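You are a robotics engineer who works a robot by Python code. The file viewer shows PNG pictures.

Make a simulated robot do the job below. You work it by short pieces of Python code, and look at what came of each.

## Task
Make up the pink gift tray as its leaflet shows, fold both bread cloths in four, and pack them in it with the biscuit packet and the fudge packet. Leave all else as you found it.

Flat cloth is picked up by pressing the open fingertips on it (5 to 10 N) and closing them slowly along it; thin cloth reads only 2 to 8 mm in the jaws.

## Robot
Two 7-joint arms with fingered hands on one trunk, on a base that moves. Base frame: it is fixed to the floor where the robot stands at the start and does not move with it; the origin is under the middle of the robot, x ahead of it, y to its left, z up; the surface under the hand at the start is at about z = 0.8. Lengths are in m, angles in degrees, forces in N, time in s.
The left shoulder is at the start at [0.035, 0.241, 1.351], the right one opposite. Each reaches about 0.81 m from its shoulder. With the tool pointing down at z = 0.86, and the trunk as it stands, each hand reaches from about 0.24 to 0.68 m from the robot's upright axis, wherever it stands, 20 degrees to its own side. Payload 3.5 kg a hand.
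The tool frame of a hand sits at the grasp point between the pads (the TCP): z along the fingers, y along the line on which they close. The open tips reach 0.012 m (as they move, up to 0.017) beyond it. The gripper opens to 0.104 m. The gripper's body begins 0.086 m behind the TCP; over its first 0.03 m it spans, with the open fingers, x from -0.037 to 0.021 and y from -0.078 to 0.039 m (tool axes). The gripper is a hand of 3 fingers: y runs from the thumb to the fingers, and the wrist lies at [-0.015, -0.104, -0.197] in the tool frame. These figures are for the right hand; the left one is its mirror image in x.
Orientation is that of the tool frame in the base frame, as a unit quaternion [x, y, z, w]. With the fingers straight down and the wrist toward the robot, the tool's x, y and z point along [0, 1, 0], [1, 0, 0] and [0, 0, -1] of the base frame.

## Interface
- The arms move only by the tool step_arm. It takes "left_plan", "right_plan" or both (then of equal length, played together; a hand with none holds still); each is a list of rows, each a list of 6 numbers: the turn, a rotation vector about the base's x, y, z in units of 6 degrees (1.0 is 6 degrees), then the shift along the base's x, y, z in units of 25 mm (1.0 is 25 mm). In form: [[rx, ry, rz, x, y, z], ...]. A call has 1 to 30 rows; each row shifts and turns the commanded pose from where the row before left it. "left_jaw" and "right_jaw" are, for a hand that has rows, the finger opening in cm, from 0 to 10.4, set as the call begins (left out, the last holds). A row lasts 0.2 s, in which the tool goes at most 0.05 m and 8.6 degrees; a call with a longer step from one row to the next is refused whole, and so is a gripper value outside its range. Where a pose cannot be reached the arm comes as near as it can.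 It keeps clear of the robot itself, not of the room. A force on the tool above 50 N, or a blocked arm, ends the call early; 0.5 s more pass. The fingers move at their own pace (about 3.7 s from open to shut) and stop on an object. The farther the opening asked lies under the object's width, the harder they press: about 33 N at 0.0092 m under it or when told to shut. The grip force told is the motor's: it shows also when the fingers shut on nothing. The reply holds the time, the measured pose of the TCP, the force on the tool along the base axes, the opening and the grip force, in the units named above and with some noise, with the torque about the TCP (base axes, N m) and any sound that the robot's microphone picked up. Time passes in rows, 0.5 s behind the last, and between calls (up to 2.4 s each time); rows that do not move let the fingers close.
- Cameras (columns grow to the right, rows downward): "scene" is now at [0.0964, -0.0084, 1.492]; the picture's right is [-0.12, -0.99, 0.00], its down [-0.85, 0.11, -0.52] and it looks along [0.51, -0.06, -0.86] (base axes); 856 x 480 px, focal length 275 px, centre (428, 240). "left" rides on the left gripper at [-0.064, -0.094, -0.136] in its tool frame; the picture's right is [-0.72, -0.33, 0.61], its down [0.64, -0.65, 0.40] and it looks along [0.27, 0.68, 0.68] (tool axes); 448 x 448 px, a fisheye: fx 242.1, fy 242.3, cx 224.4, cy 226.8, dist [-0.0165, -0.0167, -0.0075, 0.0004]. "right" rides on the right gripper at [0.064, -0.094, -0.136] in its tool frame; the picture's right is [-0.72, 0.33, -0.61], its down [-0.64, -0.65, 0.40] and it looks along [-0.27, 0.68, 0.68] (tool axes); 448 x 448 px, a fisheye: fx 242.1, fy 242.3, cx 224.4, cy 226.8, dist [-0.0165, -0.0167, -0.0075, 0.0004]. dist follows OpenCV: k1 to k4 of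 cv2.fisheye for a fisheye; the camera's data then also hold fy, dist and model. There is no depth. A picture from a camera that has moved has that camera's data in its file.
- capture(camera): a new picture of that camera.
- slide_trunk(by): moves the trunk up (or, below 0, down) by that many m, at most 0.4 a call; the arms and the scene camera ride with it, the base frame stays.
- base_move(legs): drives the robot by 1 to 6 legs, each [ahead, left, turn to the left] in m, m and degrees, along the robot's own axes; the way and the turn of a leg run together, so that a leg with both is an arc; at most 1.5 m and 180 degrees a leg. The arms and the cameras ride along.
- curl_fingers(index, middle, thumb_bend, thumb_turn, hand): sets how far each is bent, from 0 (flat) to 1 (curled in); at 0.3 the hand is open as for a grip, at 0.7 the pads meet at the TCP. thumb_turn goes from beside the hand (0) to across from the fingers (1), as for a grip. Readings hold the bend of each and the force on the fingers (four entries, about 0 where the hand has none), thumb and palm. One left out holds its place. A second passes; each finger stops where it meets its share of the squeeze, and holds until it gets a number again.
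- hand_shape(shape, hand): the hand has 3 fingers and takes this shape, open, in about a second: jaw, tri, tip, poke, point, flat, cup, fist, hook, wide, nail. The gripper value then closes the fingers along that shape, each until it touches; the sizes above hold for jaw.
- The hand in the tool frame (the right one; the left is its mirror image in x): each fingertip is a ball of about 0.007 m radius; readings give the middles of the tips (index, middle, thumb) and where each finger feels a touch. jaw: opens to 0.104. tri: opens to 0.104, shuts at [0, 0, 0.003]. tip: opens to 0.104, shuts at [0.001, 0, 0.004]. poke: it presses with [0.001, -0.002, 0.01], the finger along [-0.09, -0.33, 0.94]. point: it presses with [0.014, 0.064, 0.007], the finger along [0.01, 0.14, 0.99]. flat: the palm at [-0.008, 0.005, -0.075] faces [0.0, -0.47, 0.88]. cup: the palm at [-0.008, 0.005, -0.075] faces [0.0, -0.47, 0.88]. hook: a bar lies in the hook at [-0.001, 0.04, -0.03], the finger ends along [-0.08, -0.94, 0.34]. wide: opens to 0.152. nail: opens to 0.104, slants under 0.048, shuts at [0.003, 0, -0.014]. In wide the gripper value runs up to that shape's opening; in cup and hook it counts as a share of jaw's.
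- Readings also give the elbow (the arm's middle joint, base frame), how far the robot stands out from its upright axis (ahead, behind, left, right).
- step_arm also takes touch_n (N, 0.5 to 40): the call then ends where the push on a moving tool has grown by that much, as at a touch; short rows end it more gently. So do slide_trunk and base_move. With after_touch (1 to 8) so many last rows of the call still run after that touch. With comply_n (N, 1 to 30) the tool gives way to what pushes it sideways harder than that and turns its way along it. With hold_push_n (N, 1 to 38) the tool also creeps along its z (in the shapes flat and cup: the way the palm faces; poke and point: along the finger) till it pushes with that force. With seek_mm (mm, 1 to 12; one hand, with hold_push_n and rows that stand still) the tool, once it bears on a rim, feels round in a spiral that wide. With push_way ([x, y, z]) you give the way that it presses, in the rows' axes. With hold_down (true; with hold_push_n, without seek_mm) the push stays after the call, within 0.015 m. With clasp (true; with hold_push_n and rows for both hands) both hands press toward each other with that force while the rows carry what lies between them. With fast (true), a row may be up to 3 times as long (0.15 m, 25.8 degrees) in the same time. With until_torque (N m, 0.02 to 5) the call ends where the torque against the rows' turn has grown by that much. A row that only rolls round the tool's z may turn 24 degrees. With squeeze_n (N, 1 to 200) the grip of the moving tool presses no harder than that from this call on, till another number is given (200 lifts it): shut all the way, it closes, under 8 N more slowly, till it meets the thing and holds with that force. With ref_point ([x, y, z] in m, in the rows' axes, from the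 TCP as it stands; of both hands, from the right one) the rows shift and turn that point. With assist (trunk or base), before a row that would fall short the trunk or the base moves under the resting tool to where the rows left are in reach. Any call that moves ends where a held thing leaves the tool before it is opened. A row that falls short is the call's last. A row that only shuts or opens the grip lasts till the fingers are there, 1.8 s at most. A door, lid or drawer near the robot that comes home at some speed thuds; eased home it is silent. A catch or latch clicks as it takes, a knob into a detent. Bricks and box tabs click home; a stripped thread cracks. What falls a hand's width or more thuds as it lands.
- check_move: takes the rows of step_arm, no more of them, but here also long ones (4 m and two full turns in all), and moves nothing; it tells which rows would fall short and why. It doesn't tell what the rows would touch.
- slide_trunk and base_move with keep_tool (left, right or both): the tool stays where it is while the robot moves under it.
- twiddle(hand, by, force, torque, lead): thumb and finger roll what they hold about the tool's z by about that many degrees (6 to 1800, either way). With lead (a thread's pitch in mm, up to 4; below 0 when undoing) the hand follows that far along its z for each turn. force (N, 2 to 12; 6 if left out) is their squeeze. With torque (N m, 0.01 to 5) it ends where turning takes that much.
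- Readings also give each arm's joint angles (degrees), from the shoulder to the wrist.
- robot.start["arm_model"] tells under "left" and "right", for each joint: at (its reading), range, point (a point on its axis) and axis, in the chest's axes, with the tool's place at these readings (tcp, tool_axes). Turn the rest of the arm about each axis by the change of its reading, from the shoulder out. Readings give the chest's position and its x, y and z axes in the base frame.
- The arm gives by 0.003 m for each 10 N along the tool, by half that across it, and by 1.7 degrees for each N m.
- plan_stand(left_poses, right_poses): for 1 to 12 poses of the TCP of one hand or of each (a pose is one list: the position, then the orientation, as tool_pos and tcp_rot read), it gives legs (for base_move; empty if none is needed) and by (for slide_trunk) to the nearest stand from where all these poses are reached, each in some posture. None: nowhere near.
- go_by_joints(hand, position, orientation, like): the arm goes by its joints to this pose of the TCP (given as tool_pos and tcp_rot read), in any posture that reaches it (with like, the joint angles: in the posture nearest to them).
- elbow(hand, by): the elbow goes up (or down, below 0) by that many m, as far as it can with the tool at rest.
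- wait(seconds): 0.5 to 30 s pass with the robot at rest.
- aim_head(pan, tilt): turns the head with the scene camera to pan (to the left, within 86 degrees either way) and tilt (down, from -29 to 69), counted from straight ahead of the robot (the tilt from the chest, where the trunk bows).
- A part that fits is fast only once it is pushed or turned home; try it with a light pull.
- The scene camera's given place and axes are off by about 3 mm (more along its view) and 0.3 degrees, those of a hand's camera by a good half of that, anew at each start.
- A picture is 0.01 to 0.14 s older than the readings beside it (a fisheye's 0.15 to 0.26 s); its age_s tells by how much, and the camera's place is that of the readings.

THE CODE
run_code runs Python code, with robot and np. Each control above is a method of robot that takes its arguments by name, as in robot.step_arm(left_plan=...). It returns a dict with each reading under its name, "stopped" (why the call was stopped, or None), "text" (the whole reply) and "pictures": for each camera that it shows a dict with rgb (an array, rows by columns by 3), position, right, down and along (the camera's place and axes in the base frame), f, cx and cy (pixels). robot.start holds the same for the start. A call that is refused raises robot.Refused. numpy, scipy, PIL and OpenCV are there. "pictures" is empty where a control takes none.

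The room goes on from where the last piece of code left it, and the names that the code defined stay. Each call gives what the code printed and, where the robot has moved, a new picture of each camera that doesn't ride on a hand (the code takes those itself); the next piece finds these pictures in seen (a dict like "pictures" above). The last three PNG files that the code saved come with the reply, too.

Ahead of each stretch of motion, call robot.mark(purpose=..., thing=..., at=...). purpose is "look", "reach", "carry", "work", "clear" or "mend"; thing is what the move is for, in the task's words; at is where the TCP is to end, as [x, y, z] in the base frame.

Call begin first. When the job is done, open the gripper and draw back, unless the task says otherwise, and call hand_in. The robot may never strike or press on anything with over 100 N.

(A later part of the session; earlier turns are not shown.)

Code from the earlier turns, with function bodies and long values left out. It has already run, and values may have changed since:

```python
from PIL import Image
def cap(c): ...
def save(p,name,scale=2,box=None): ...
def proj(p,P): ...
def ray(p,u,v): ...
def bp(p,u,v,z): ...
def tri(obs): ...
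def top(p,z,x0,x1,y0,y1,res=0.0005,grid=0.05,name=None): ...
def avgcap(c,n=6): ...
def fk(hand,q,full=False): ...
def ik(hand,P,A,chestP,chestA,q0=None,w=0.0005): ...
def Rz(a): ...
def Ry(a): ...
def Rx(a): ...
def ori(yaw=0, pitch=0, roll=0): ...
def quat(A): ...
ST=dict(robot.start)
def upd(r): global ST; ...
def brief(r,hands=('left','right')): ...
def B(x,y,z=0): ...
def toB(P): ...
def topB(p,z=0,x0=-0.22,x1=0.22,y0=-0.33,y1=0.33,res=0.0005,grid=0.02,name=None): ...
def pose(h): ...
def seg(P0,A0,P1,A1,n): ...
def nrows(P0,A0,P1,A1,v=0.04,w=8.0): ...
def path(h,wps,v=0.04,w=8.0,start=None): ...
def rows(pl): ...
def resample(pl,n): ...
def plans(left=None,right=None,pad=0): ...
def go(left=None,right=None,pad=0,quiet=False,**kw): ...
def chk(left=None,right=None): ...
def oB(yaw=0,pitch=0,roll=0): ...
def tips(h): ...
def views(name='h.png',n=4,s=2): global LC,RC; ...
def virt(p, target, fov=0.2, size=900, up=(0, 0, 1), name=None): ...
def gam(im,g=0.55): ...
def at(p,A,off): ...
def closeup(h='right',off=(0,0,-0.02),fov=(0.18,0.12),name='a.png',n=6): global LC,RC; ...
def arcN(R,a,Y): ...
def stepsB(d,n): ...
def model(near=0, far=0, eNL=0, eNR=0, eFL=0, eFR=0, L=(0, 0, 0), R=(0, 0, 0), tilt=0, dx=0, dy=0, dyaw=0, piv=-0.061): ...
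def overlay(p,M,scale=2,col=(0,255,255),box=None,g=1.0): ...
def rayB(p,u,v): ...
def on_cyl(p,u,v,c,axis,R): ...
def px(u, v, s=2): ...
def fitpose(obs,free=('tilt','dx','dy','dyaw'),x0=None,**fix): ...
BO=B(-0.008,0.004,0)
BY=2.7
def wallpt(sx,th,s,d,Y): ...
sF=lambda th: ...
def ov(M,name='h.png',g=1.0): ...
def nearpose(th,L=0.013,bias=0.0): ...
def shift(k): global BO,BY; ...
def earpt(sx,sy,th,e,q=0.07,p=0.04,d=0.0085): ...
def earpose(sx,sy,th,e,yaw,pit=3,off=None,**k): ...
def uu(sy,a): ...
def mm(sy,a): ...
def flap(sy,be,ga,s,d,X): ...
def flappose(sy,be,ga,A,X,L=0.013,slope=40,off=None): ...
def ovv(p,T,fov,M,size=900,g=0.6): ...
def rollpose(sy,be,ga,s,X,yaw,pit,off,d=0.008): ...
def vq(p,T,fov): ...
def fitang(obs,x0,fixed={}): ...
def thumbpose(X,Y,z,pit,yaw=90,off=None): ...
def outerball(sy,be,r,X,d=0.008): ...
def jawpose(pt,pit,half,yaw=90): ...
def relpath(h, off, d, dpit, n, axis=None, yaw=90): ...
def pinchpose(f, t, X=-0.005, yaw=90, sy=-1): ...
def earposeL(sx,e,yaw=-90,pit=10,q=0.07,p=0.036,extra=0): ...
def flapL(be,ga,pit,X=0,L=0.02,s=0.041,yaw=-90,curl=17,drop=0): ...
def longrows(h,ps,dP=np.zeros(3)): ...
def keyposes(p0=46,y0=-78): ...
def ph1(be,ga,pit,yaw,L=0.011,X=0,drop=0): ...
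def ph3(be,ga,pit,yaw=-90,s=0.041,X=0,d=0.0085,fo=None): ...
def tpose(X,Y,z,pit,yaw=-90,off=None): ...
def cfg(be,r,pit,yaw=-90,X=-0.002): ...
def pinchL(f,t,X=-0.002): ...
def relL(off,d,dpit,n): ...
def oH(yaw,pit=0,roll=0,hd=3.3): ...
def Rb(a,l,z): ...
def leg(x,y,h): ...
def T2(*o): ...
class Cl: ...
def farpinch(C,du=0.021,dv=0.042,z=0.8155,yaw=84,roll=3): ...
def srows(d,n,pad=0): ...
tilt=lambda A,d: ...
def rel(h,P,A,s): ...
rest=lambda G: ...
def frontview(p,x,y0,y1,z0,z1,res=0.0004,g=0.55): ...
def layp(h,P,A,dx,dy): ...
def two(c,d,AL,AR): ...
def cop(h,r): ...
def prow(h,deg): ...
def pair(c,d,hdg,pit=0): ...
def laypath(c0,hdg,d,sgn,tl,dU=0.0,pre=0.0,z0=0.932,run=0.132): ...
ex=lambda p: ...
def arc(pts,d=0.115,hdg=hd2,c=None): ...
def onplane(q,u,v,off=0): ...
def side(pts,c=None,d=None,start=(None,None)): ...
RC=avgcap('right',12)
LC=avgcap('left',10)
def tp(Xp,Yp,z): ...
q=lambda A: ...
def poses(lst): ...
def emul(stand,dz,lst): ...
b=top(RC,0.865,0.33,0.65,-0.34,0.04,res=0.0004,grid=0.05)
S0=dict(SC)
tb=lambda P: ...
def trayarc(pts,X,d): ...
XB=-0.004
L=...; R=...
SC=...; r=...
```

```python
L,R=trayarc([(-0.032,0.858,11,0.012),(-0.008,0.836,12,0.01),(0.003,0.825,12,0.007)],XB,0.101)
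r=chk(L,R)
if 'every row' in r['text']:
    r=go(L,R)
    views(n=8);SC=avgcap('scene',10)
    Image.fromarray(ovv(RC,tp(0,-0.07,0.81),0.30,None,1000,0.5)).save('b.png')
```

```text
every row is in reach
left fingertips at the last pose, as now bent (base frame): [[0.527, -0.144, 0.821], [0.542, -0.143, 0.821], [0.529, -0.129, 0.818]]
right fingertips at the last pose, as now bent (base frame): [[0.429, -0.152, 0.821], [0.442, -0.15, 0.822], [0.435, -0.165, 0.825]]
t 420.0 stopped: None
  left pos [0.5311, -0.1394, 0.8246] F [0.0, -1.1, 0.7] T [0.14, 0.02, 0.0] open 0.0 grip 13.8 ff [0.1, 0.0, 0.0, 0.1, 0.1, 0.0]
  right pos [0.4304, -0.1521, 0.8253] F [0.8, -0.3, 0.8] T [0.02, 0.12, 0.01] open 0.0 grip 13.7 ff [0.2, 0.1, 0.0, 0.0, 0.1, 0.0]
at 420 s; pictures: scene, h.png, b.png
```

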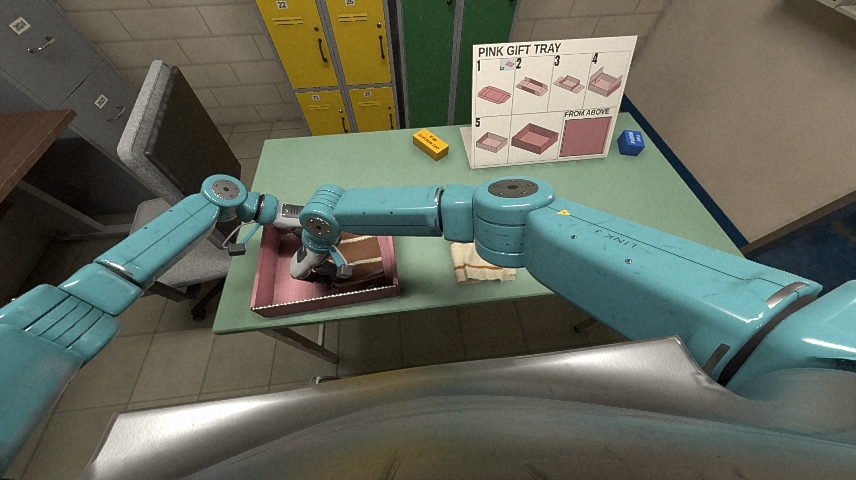

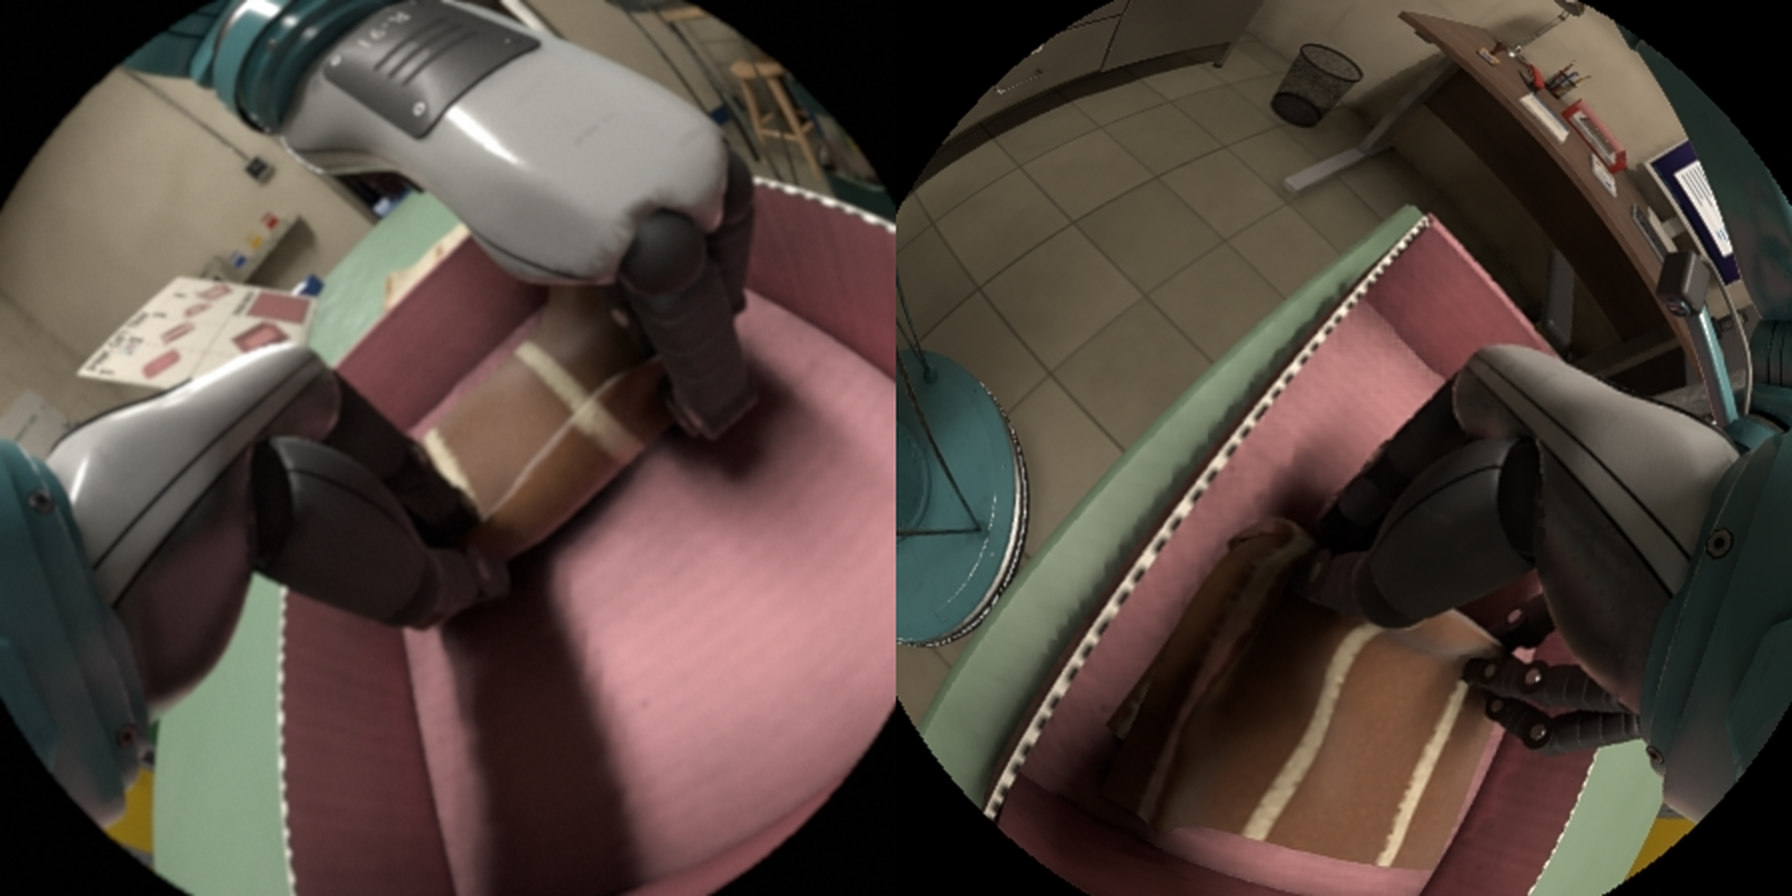

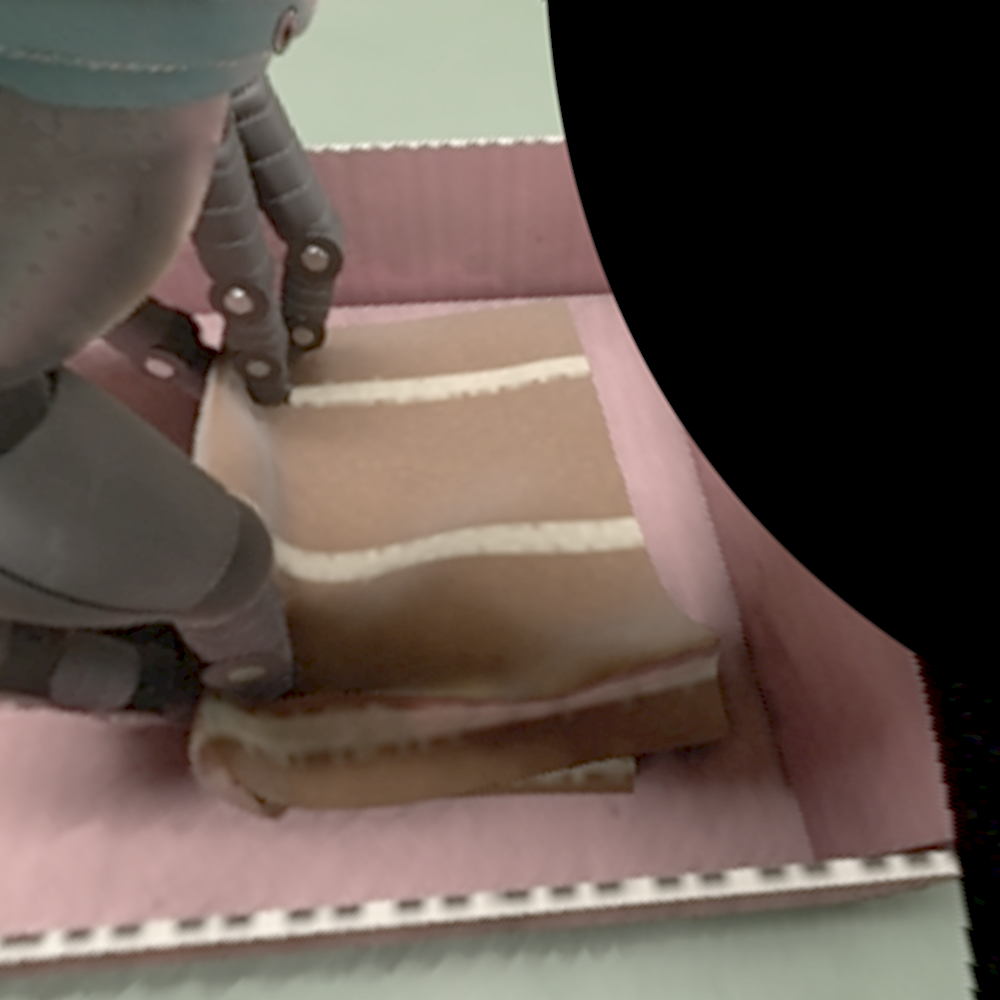

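```python
L,R=trayarc([(0.005,0.826,12,0.0006),(0.026,0.828,6,0.006),(0.034,0.865,0,0.018),(0.0,0.915,0,0.025)],XB,0.101)
print(len(L));r=chk(L,R)
if 'every row' in r['text']:
    robot.mark(purpose='clear',thing='brown bread cloth',at=R[-1][0].tolist())
    r=go(L,R,left_jaw=3.0,right_jaw=3.0)
    views(n=8);SC=avgcap('scene',10)
    Image.fromarray(np.hstack([ovv(LC,tp(0,-0.05,0.81),0.30,None,900,0.5),ovv(RC,tp(0,-0.05,0.81),0.30,None,900,0.5)])).save('b.png')
```

```text
15
every row is in reach
left fingertips at the last pose, as now bent (base frame): [[0.528, -0.147, 0.911], [0.543, -0.146, 0.911], [0.53, -0.131, 0.911]]
right fingertips at the last pose, as now bent (base frame): [[0.43, -0.154, 0.911], [0.443, -0.153, 0.912], [0.436, -0.169, 0.912]]
t 423.2 stopped: None
  left pos [0.5318, -0.1427, 0.9152] F [-0.6, -0.5, -0.6] T [0.03, -0.07, 0.01] open 0.0304 grip 0.1 ff [0.0, 0.0, 0.0, 0.0, 0.0, 0.0]
  right pos [0.4322, -0.1559, 0.9147] F [0.3, -0.5, -0.5] T [0.1, 0.07, -0.01] open 0.0281 grip 0.1 ff [0.0, 0.0, 0.1, 0.1, 0.1, 0.0]
at 423 s; pictures: scene, h.png, b.png
```

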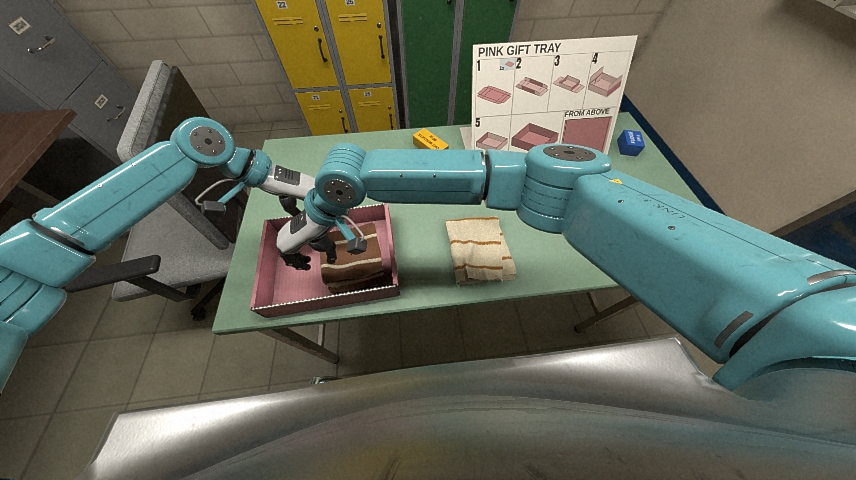

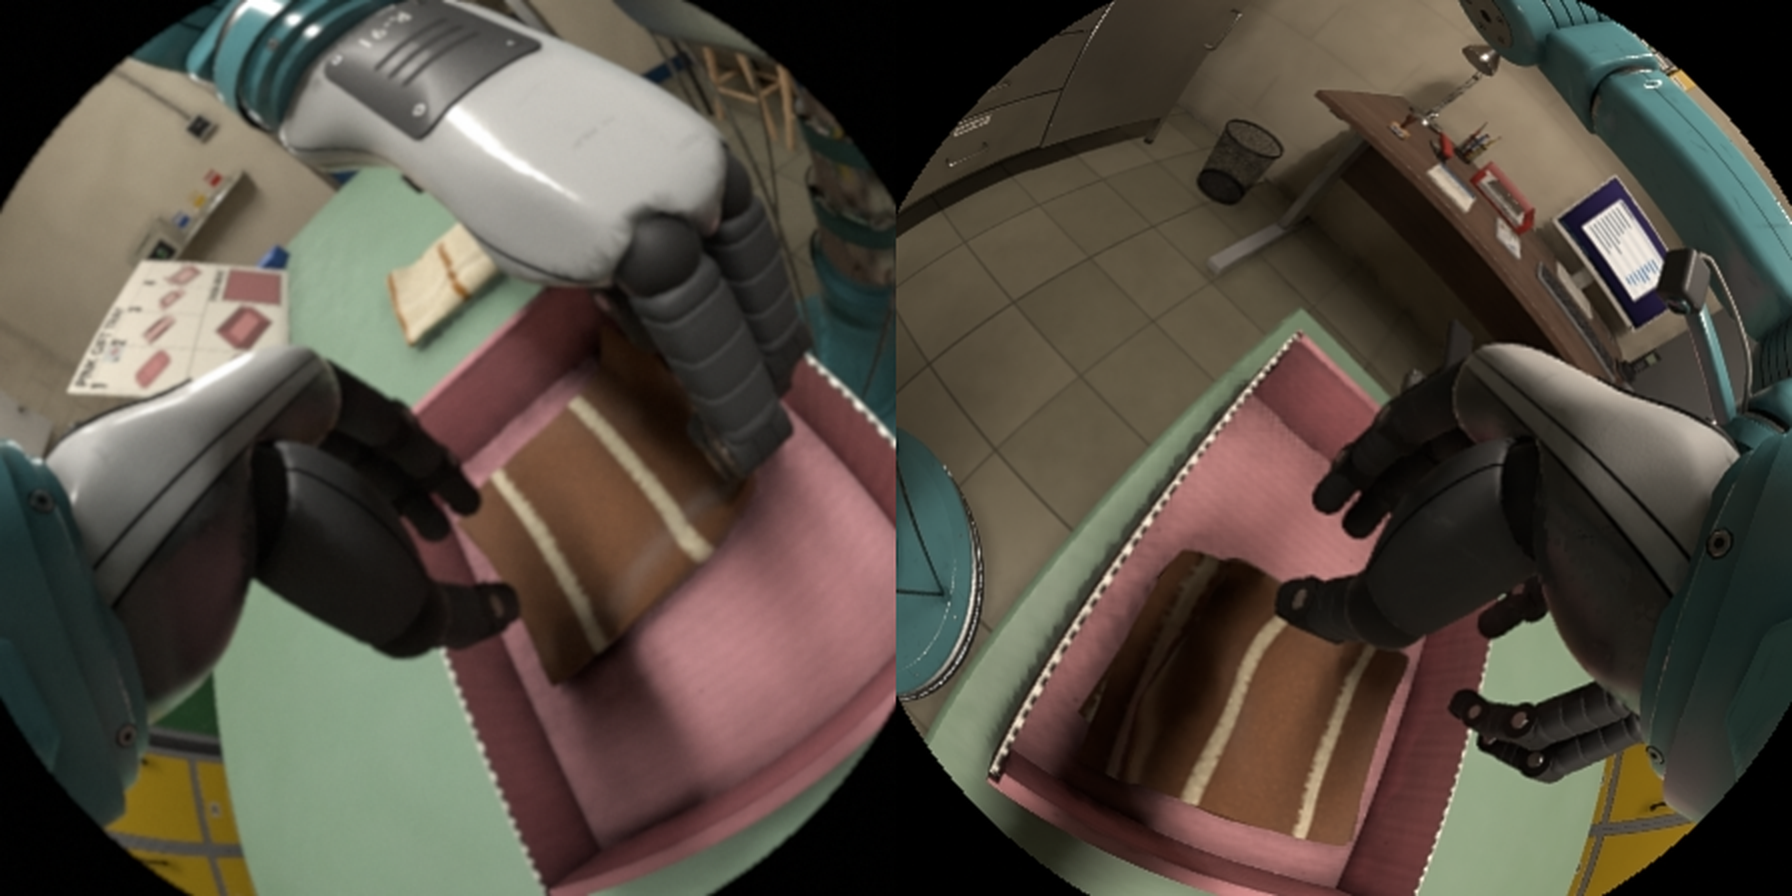

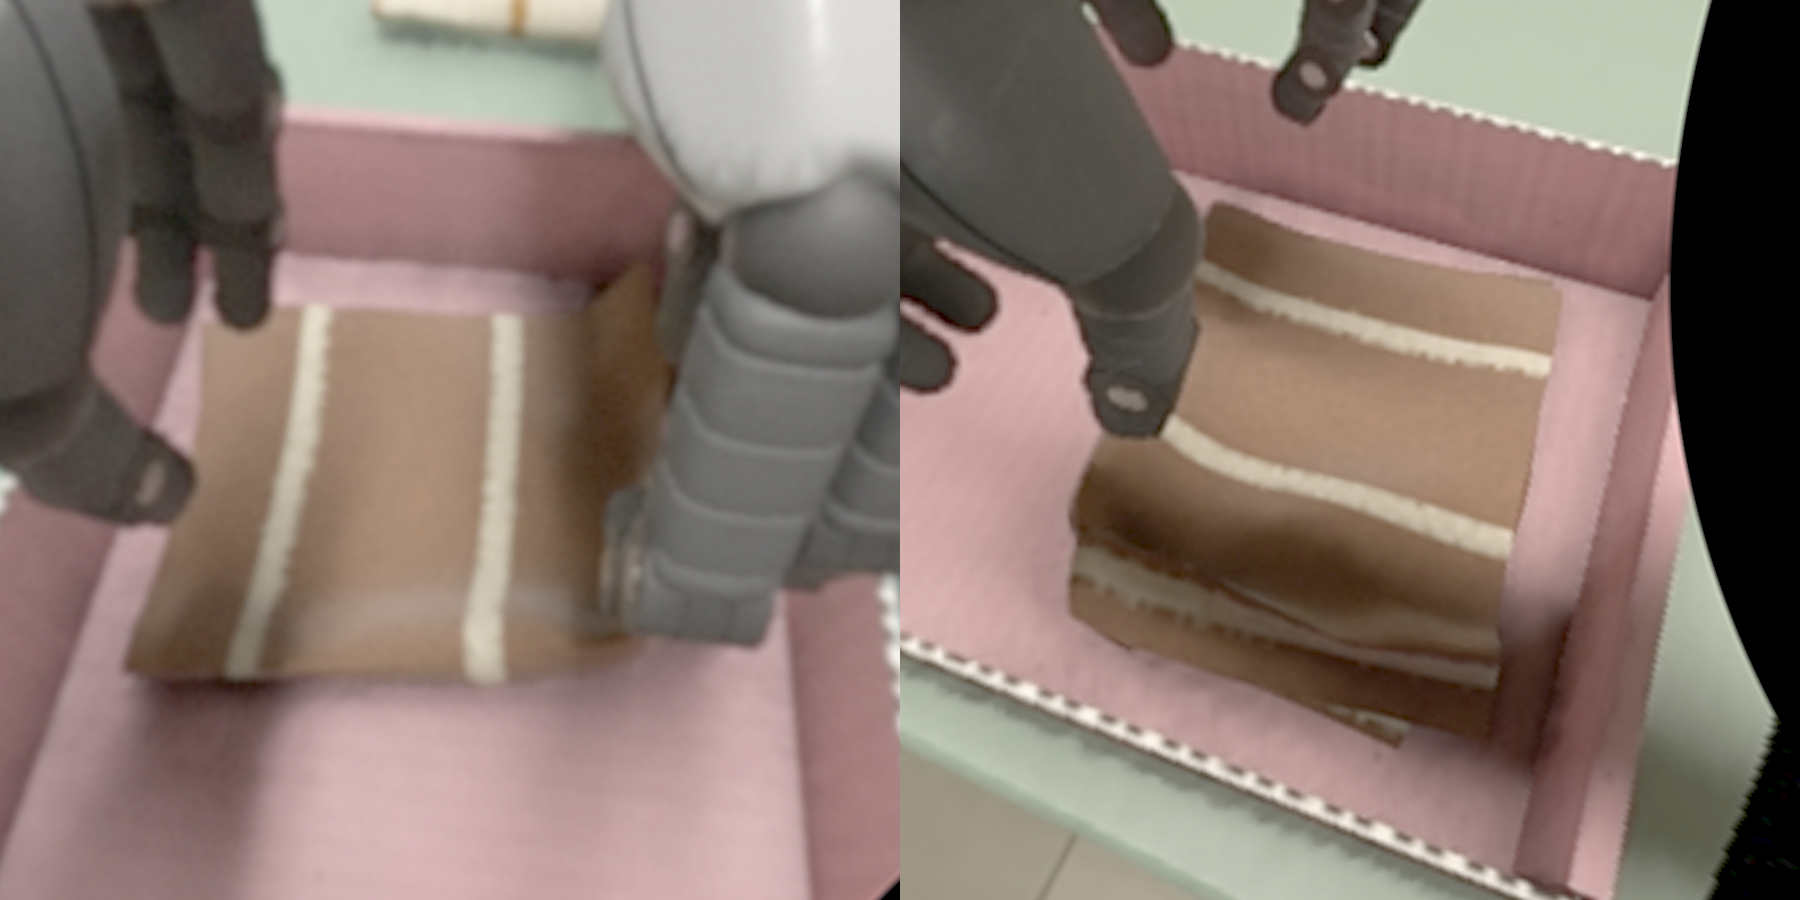

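```python
qL=virt(LC,tp(0,-0.05,0.81),0.30,900);qR=virt(RC,tp(0,-0.05,0.81),0.30,900)
for n,a,b in [('rib end',(640,265),(598,655)),('spine far',(130,665),(315,205)),('far free corner',(204,322),(660,290)),('stripe1 end',(315,307),(650,365)),('stripe2 end',(505,315),(610,545)),('stripe2 spine',(485,650),(262,428))]:
    print(n,tb(T2((qL,*a),(qR,*b))))
print('lower rib end',tb(bp(qR,498,748,0.808)))
S0=dict(SC);S0['position']=SC['position']-np.array([0.006,0,0])
Image.fromarray(np.hstack([gam(top(S0,0.812,0.36,0.64,-0.62,-0.38,res=0.0003,grid=0.02),0.8),gam(topB(S0,0.015,-0.14,0.14,-0.16,0.16,res=0.0003) if False else top(S0,0.815,0.35,0.63,-0.32,0.0,res=0.0003,grid=0.02),0.6)[:934]][::-1])).save('t.png')
```

```text
rib end [-0.058 -0.112  0.84 ]
spine far [0.081 0.034 0.816]
far free corner [ 0.1   -0.101  0.8  ]
stripe1 end [ 0.056 -0.105  0.811]
stripe2 end [-0.014 -0.109  0.811]
stripe2 spine [-0.016  0.015  0.808]
lower rib end [-0.084 -0.095  0.808]
at 423 s; pictures: t.png
```

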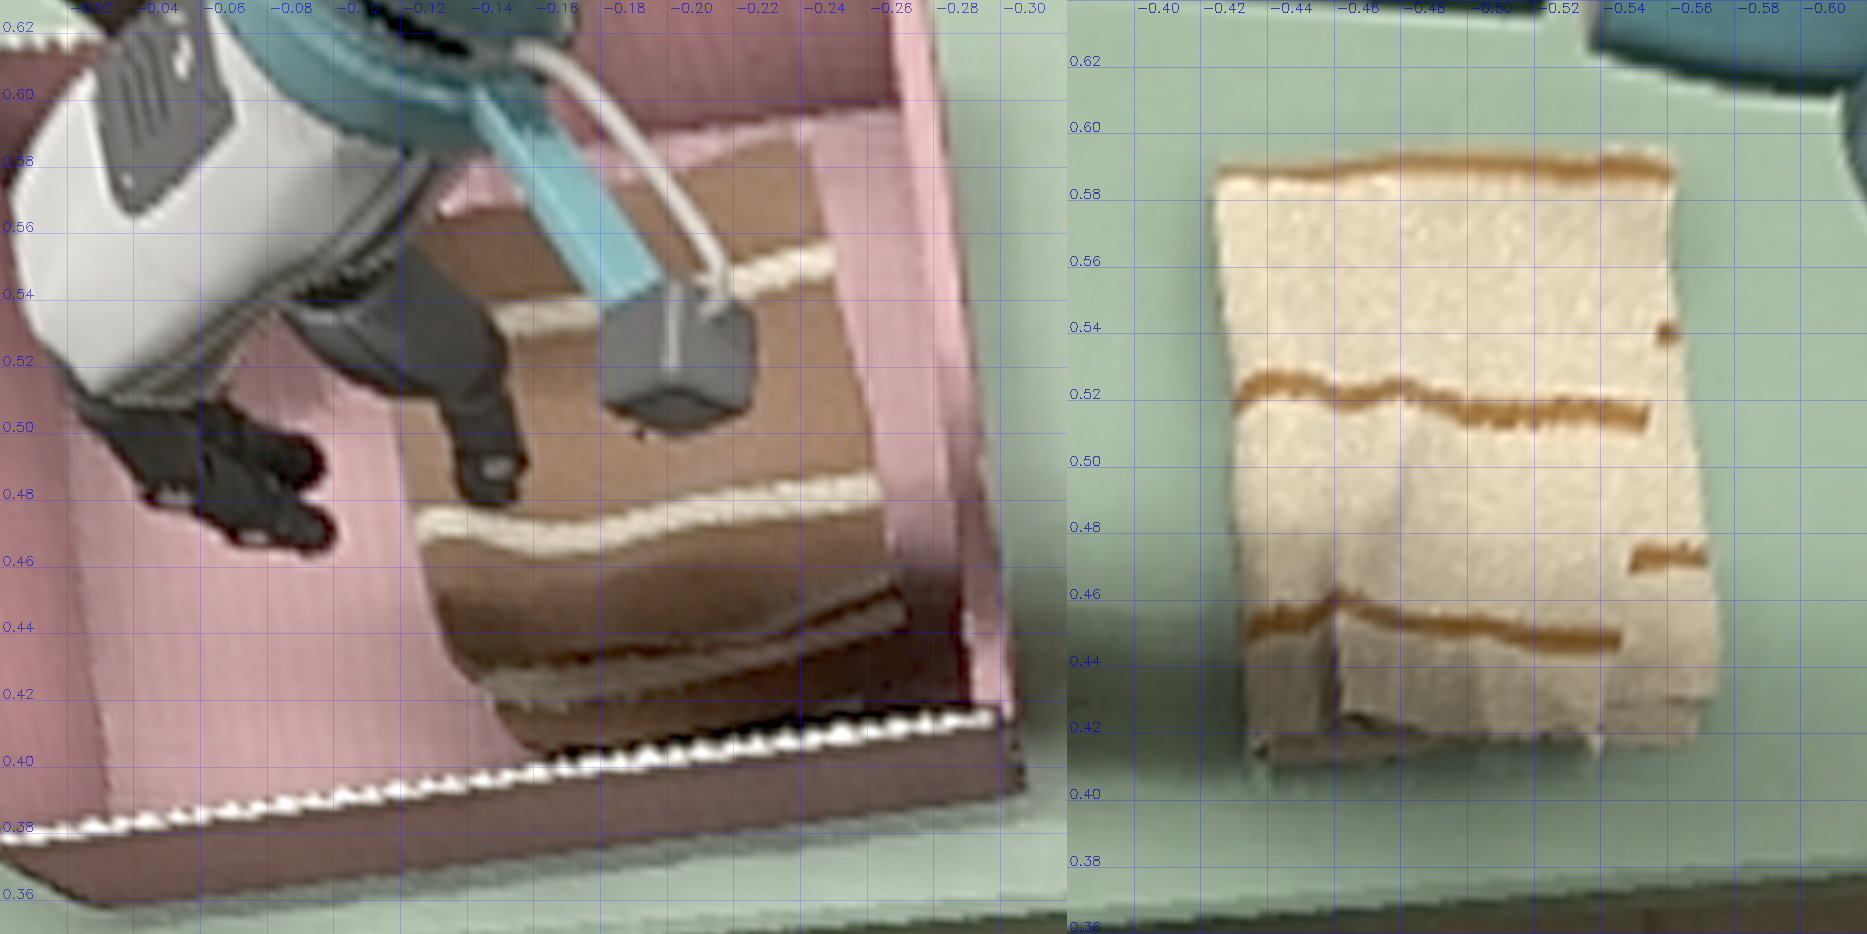

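```python
AR=ori(BY+90,0.2,0);AL=ori(BY-90,0,0)
R=path('right',[(tp(-0.047,-0.04,0.862),AR,0.018),(tp(-0.054,-0.042,0.842),AR,0.01),(tp(-0.068,-0.042,0.826),AR,0.007)])
L=path('left',[(tp(0.055,-0.04,0.905),AL,0.01)])
r=chk(L,R)
if 'every row' in r['text']:
    robot.mark(purpose='work',thing='brown bread cloth',at=tp(-0.068,-0.042,0.817).tolist())
    r=go(L,R,right_jaw=5.0,left_jaw=4.0)
    r=upd(robot.step_arm(right_plan=srows([0,0,-0.005],3,3),hold_push_n=5,push_way=[0,0,-1]));brief(r,['right'])
    RC=avgcap('right',8);LC=avgcap('left',8)
    Image.fromarray(np.hstack([ovv(LC,tp(-0.02,-0.05,0.81),0.24,None,900,0.45),ovv(RC,tp(-0.04,-0.05,0.81),0.2,None,900,0.4)])).save('b.png')
```

```text
every row is in reach
left fingertips at the last pose, as now bent (base frame): [[0.541, -0.204, 0.901], [0.558, -0.202, 0.901], [0.542, -0.159, 0.902]]
right fingertips at the last pose, as now bent (base frame): [[0.415, -0.178, 0.822], [0.432, -0.176, 0.822], [0.427, -0.222, 0.823]]
t 425.9 stopped: None
  left pos [0.5443, -0.1814, 0.9053] F [-0.3, -0.6, -0.4] T [0.04, -0.01, 0.04] open 0.0391 grip 0.2 ff [0.0, 0.0, 0.0, 0.0, 0.0, 0.0]
  right pos [0.4233, -0.1989, 0.8259] F [0.5, 0.1, 0.8] T [0.02, 0.02, 0.01] open 0.0481 grip 0.1 ff [0.1, 0.1, 0.0, 0.0, 0.0, 0.1]
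t 427.4 stopped: None
  right pos [0.4231, -0.1981, 0.819] F [0.3, 0.3, 3.8] T [0.06, 0.0, -0.05] open 0.0502 grip 0.0 ff [0.1, 0.0, 0.0, 0.0, 0.0, 0.0]
  >> left_mean force: [-0.35, -0.43, -0.19]
  >> right_mean force: [0.15, -0.1, 4.04]
at 427 s; pictures: scene, b.png
```

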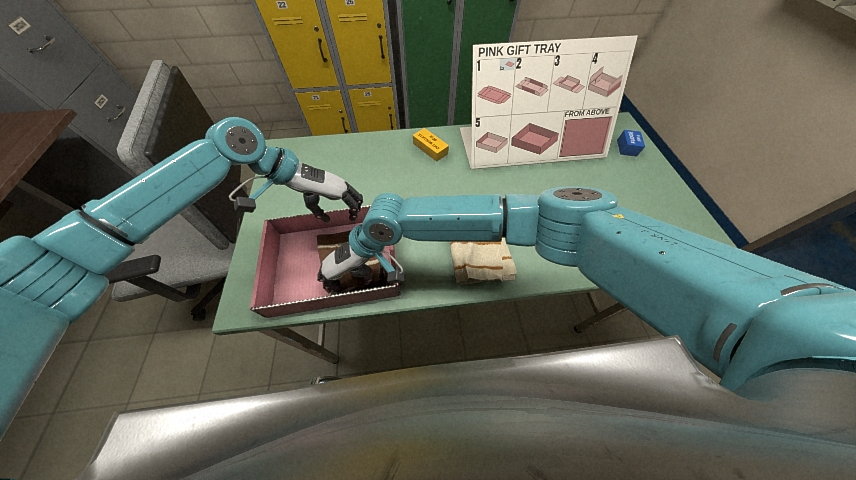

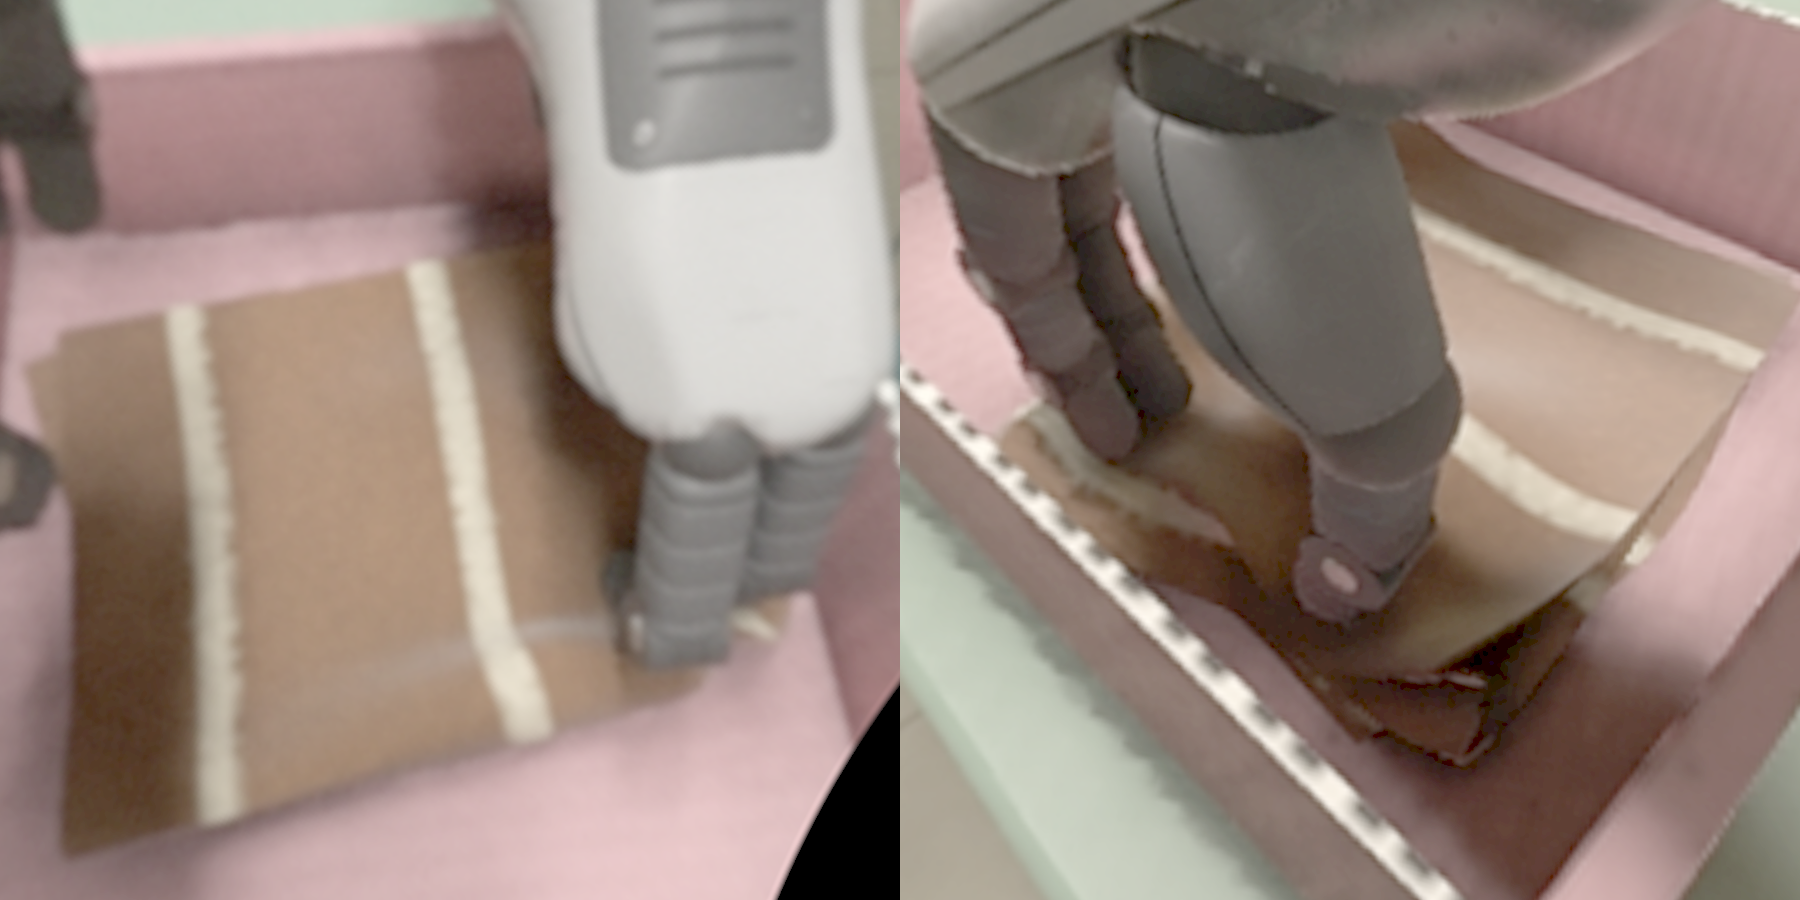

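```python
hc=3.0;Uc=Rz(hc)@np.array([1.,0,0]);Vc=Rz(hc)@np.array([0,1.,0])
AL=ori(hc-90,2.5,0);AR=ori(hc+90,-2.0,0)
PLt=np.array([0.556,-0.4415,0.836]);PRt=np.array([0.446,-0.421,0.836])
PR,_=pose('right');PL,_=pose('left')
R=path('right',[(PR+[0.002,0,0.03],None,0.015),(tp(-0.06,-0.06,0.895),None,0.025),((0.445,-0.33,0.897),AR,0.035),((0.446,-0.405,0.868),AR,0.03),(PRt,AR,0.018)])
L=path('left',[(PL+[0,0,0.001],None,0.0005),(tp(0.052,-0.06,0.905),None,0.01),((0.553,-0.325,0.90),AL,0.035),((0.556,-0.42,0.868),AL,0.035),(PLt,AL,0.02)])
print(len(L),len(R));r=chk(L,R)
if 'every row' in r['text']:
    robot.mark(purpose='reach',thing='cream bread cloth',at=PRt.tolist())
    k=plans(L,R)
    r=upd(robot.step_arm(left_plan=k['left_plan'][:3],right_plan=k['right_plan'][:3]))
    r=upd(robot.step_arm(left_plan=k['left_plan'][3:],right_plan=k['right_plan'][3:],left_jaw=3.6,right_jaw=3.5));brief(r)
    views(n=8);SC=avgcap('scene',8)
    a=gam(top(LC,0.812,0.38,0.62,-0.60,-0.38,res=0.00025,grid=0.02),0.7)
    b=gam(top(RC,0.812,0.38,0.62,-0.60,-0.38,res=0.00025,grid=0.02),0.6)
    Image.fromarray(np.hstack([a,b])).save('b.png')
    Image.fromarray(ovv(RC,tp(0,-0.03,0.83),0.34,None,900,0.5)).save('a.png')
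```

```text
15 16
every row is in reach
left fingertips at the last pose, as now bent (base frame): [[0.552, -0.469, 0.833], [0.569, -0.468, 0.833], [0.555, -0.414, 0.831]]
right fingertips at the last pose, as now bent (base frame): [[0.439, -0.39, 0.829], [0.456, -0.389, 0.829], [0.448, -0.455, 0.833]]
t 431.3 stopped: None
  left pos [0.556, -0.4412, 0.8356] F [-1.1, -0.4, 0.1] T [0.06, -0.13, 0.09] open 0.036 grip 0.1 ff [0.0, 0.0, 0.0, 0.1, 0.0, 0.0]
  right pos [0.4464, -0.4215, 0.8334] F [-0.1, 0.1, -0.2] T [0.0, -0.01, -0.02] open 0.0342 grip 0.1 ff [0.1, 0.0, 0.0, 0.1, 0.0, 0.0]
at 431 s; pictures: scene, h.png, b.png, a.png
```

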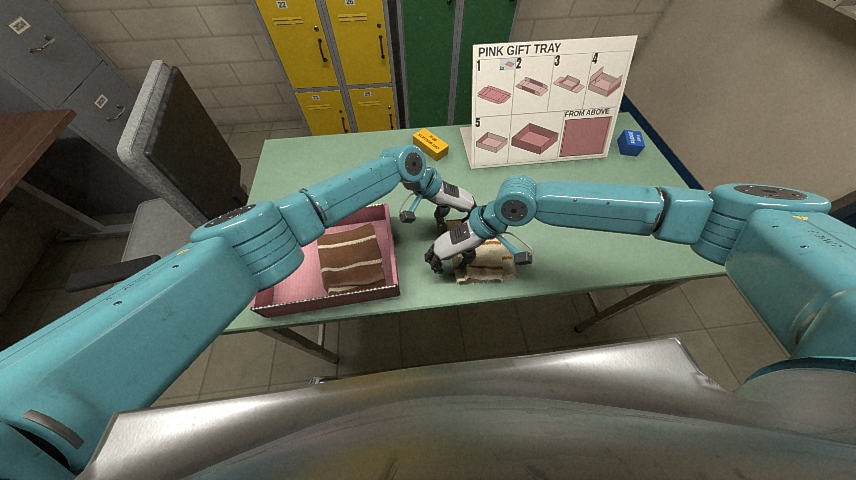

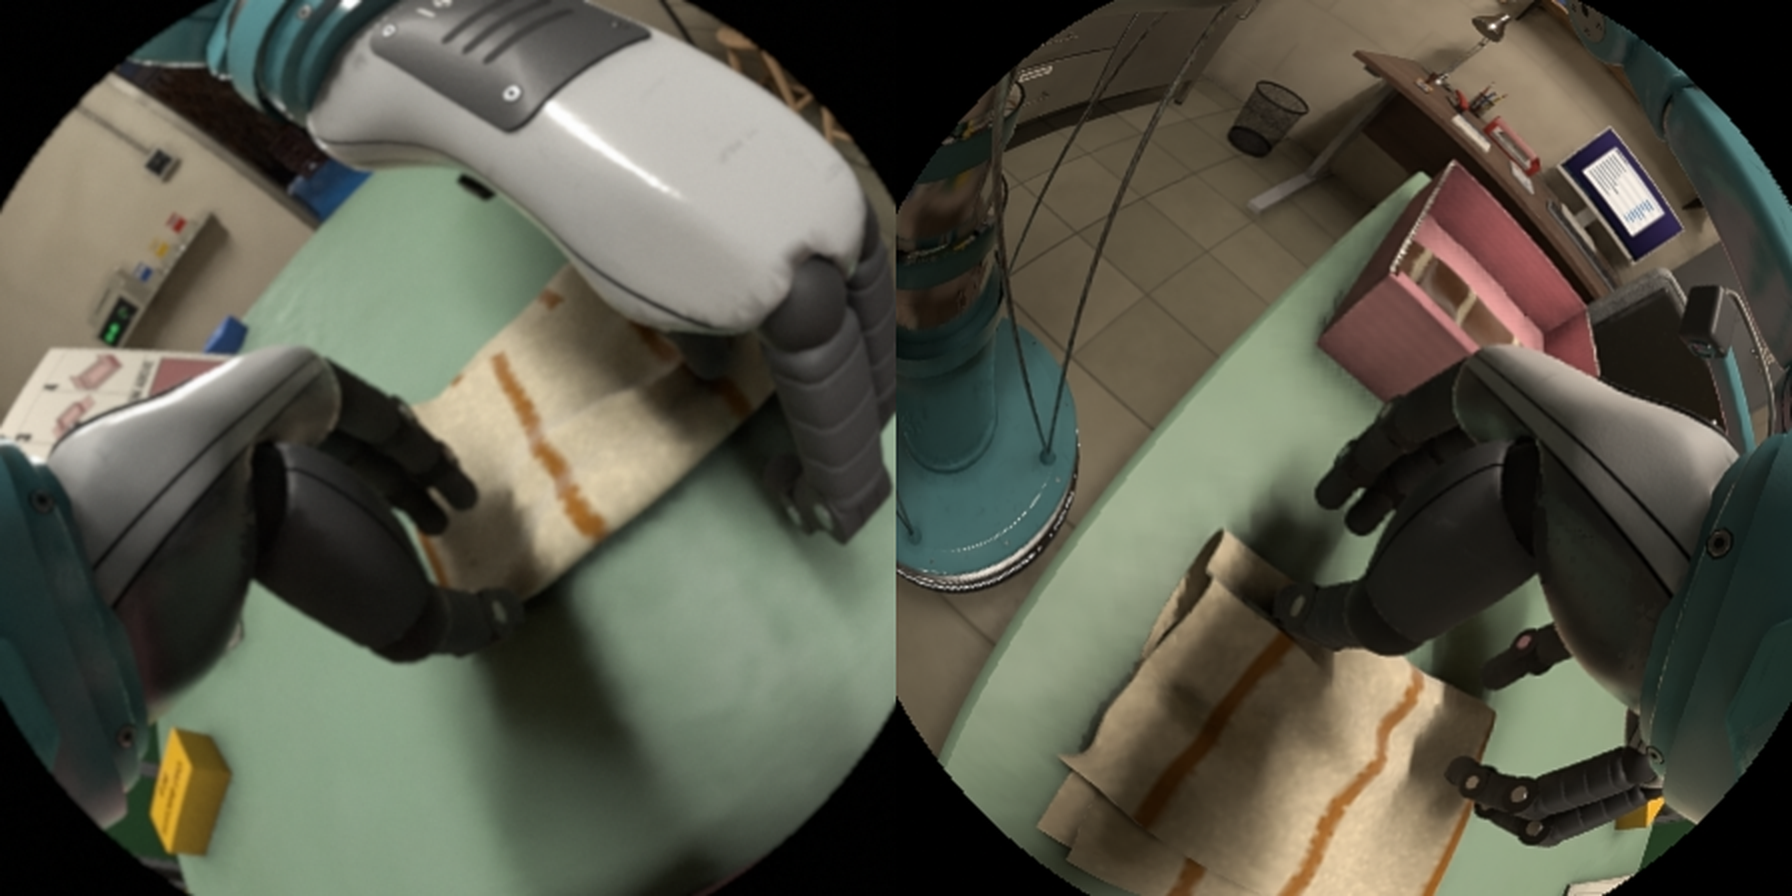

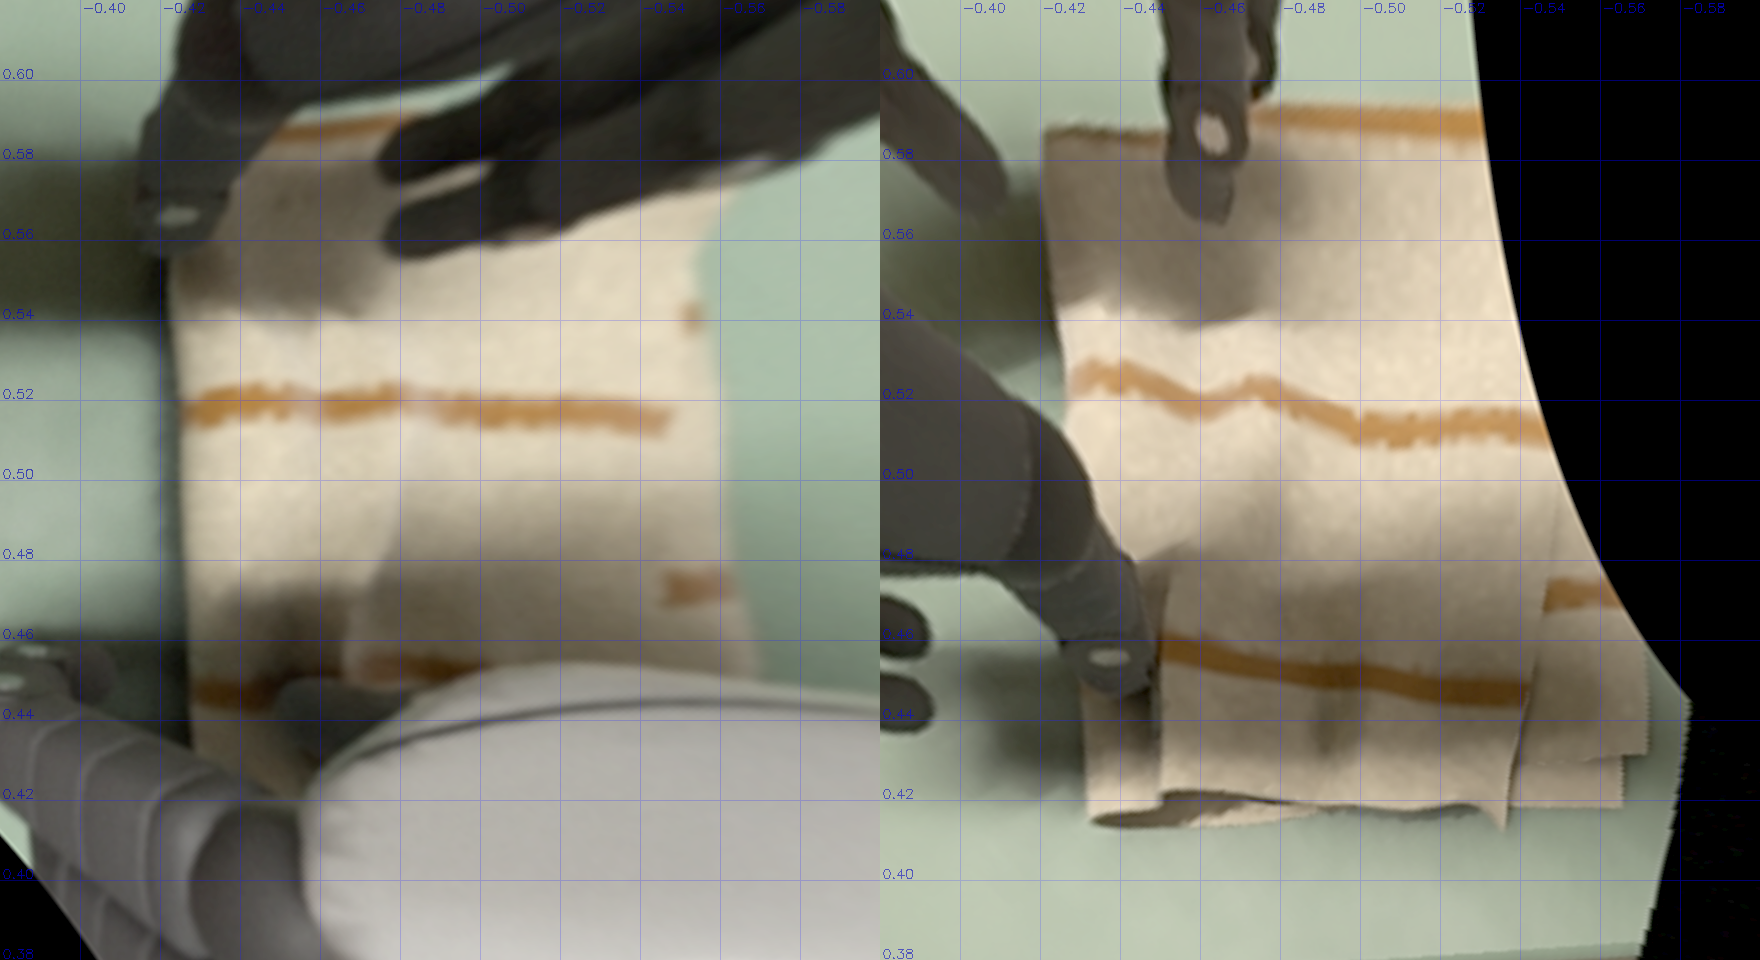

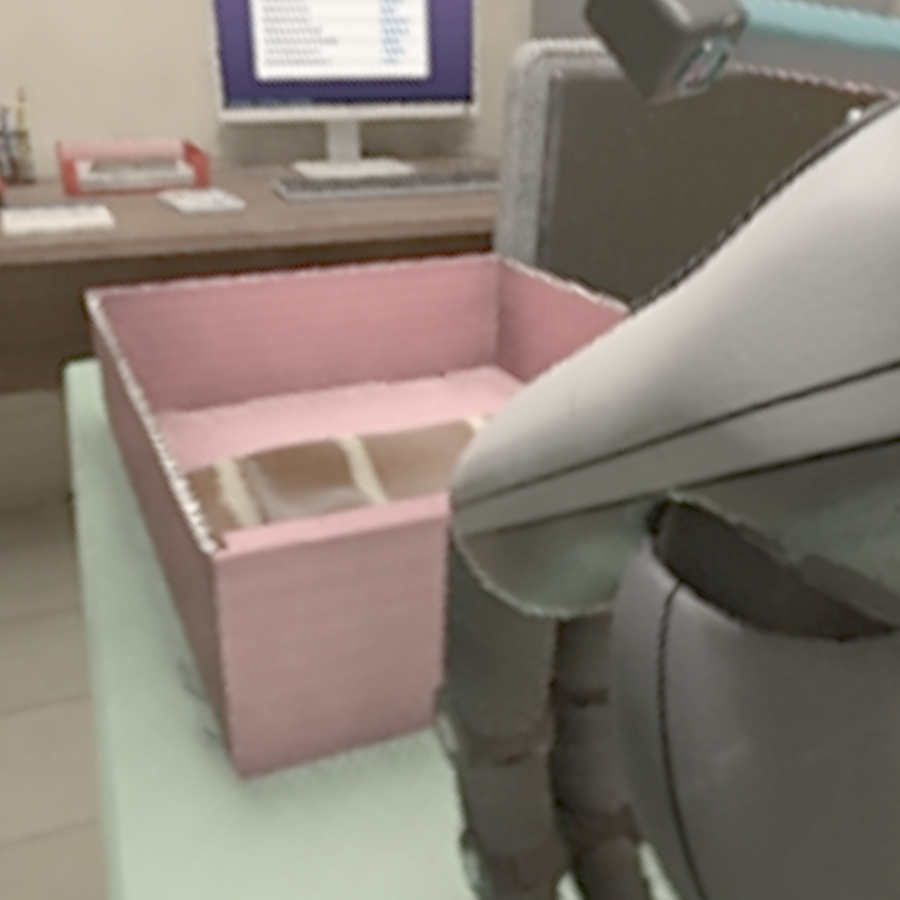

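```python
PL,_=pose('left');PR,_=pose('right')
L=[pose('left')]+seg(*pose('left'),np.array([0.556,-0.4405,0.8158]),AL,3)+[(np.array([0.556,-0.4405,0.8158]),AL)]*4
R=[pose('right')]+seg(*pose('right'),np.array([0.446,-0.4205,0.8235]),AR,3)+seg(np.array([0.446,-0.4205,0.8235]),AR,np.array([0.447,-0.4445,0.8205]),AR,4)
robot.mark(purpose='reach',thing='cream bread cloth',at=[0.447,-0.4445,0.815])
T0={h:np.array(ST[h+'_torque']) for h in('left','right')};F0={h:np.array(ST[h+'_contact_force']) for h in('left','right')}
r=go(L,R)
r=upd(robot.step_arm(left_plan=srows([0,0,-0.001],2,2),right_plan=srows([0,0,-0.004],2,2),hold_push_n=6,push_way=[0,0,-1]));brief(r)
print('cop',cop('left',r),cop('right',r))
RC=avgcap('right',10);LC=avgcap('left',8)
Image.fromarray(np.hstack([ovv(LC,np.array([0.53,-0.445,0.81]),0.18,None,900,0.6),ovv(RC,np.array([0.455,-0.475,0.81]),0.18,None,900,0.5)])).save('b.png')
```

```text
t 433.2 stopped: None
  left pos [0.5564, -0.4407, 0.8158] F [-0.5, -0.7, 0.2] T [0.09, -0.05, 0.03] open 0.036 grip 0.0 ff [0.0, 0.1, 0.1, 0.0, 0.0, 0.1]
  right pos [0.4469, -0.4446, 0.8206] F [0.1, 0.4, -0.1] T [-0.04, 0.01, 0.0] open 0.0342 grip 0.2 ff [0.0, 0.0, 0.0, 0.1, 0.0, 0.0]
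t 434.5 stopped: None
  left pos [0.5565, -0.4413, 0.813] F [-0.7, 0.0, 7.1] T [0.18, -0.04, 0.03] open 0.0365 grip 0.0 ff [0.1, 0.1, 0.0, 0.0, 3.5, 0.0]
  right pos [0.4469, -0.4435, 0.813] F [-0.4, -0.7, 8.8] T [-0.11, -0.01, -0.02] open 0.0354 grip 0.1 ff [2.9, 0.2, 0.0, 0.0, 0.0, 0.1]
  >> left_mean force: [-0.77, -0.03, 6.86]
  >> right_mean force: [-0.17, -0.74, 8.04]
cop [-0.0126 -0.0172 -0.0008] [ 0.0002 -0.0112  0.0004]
at 434 s; pictures: scene, b.png
```

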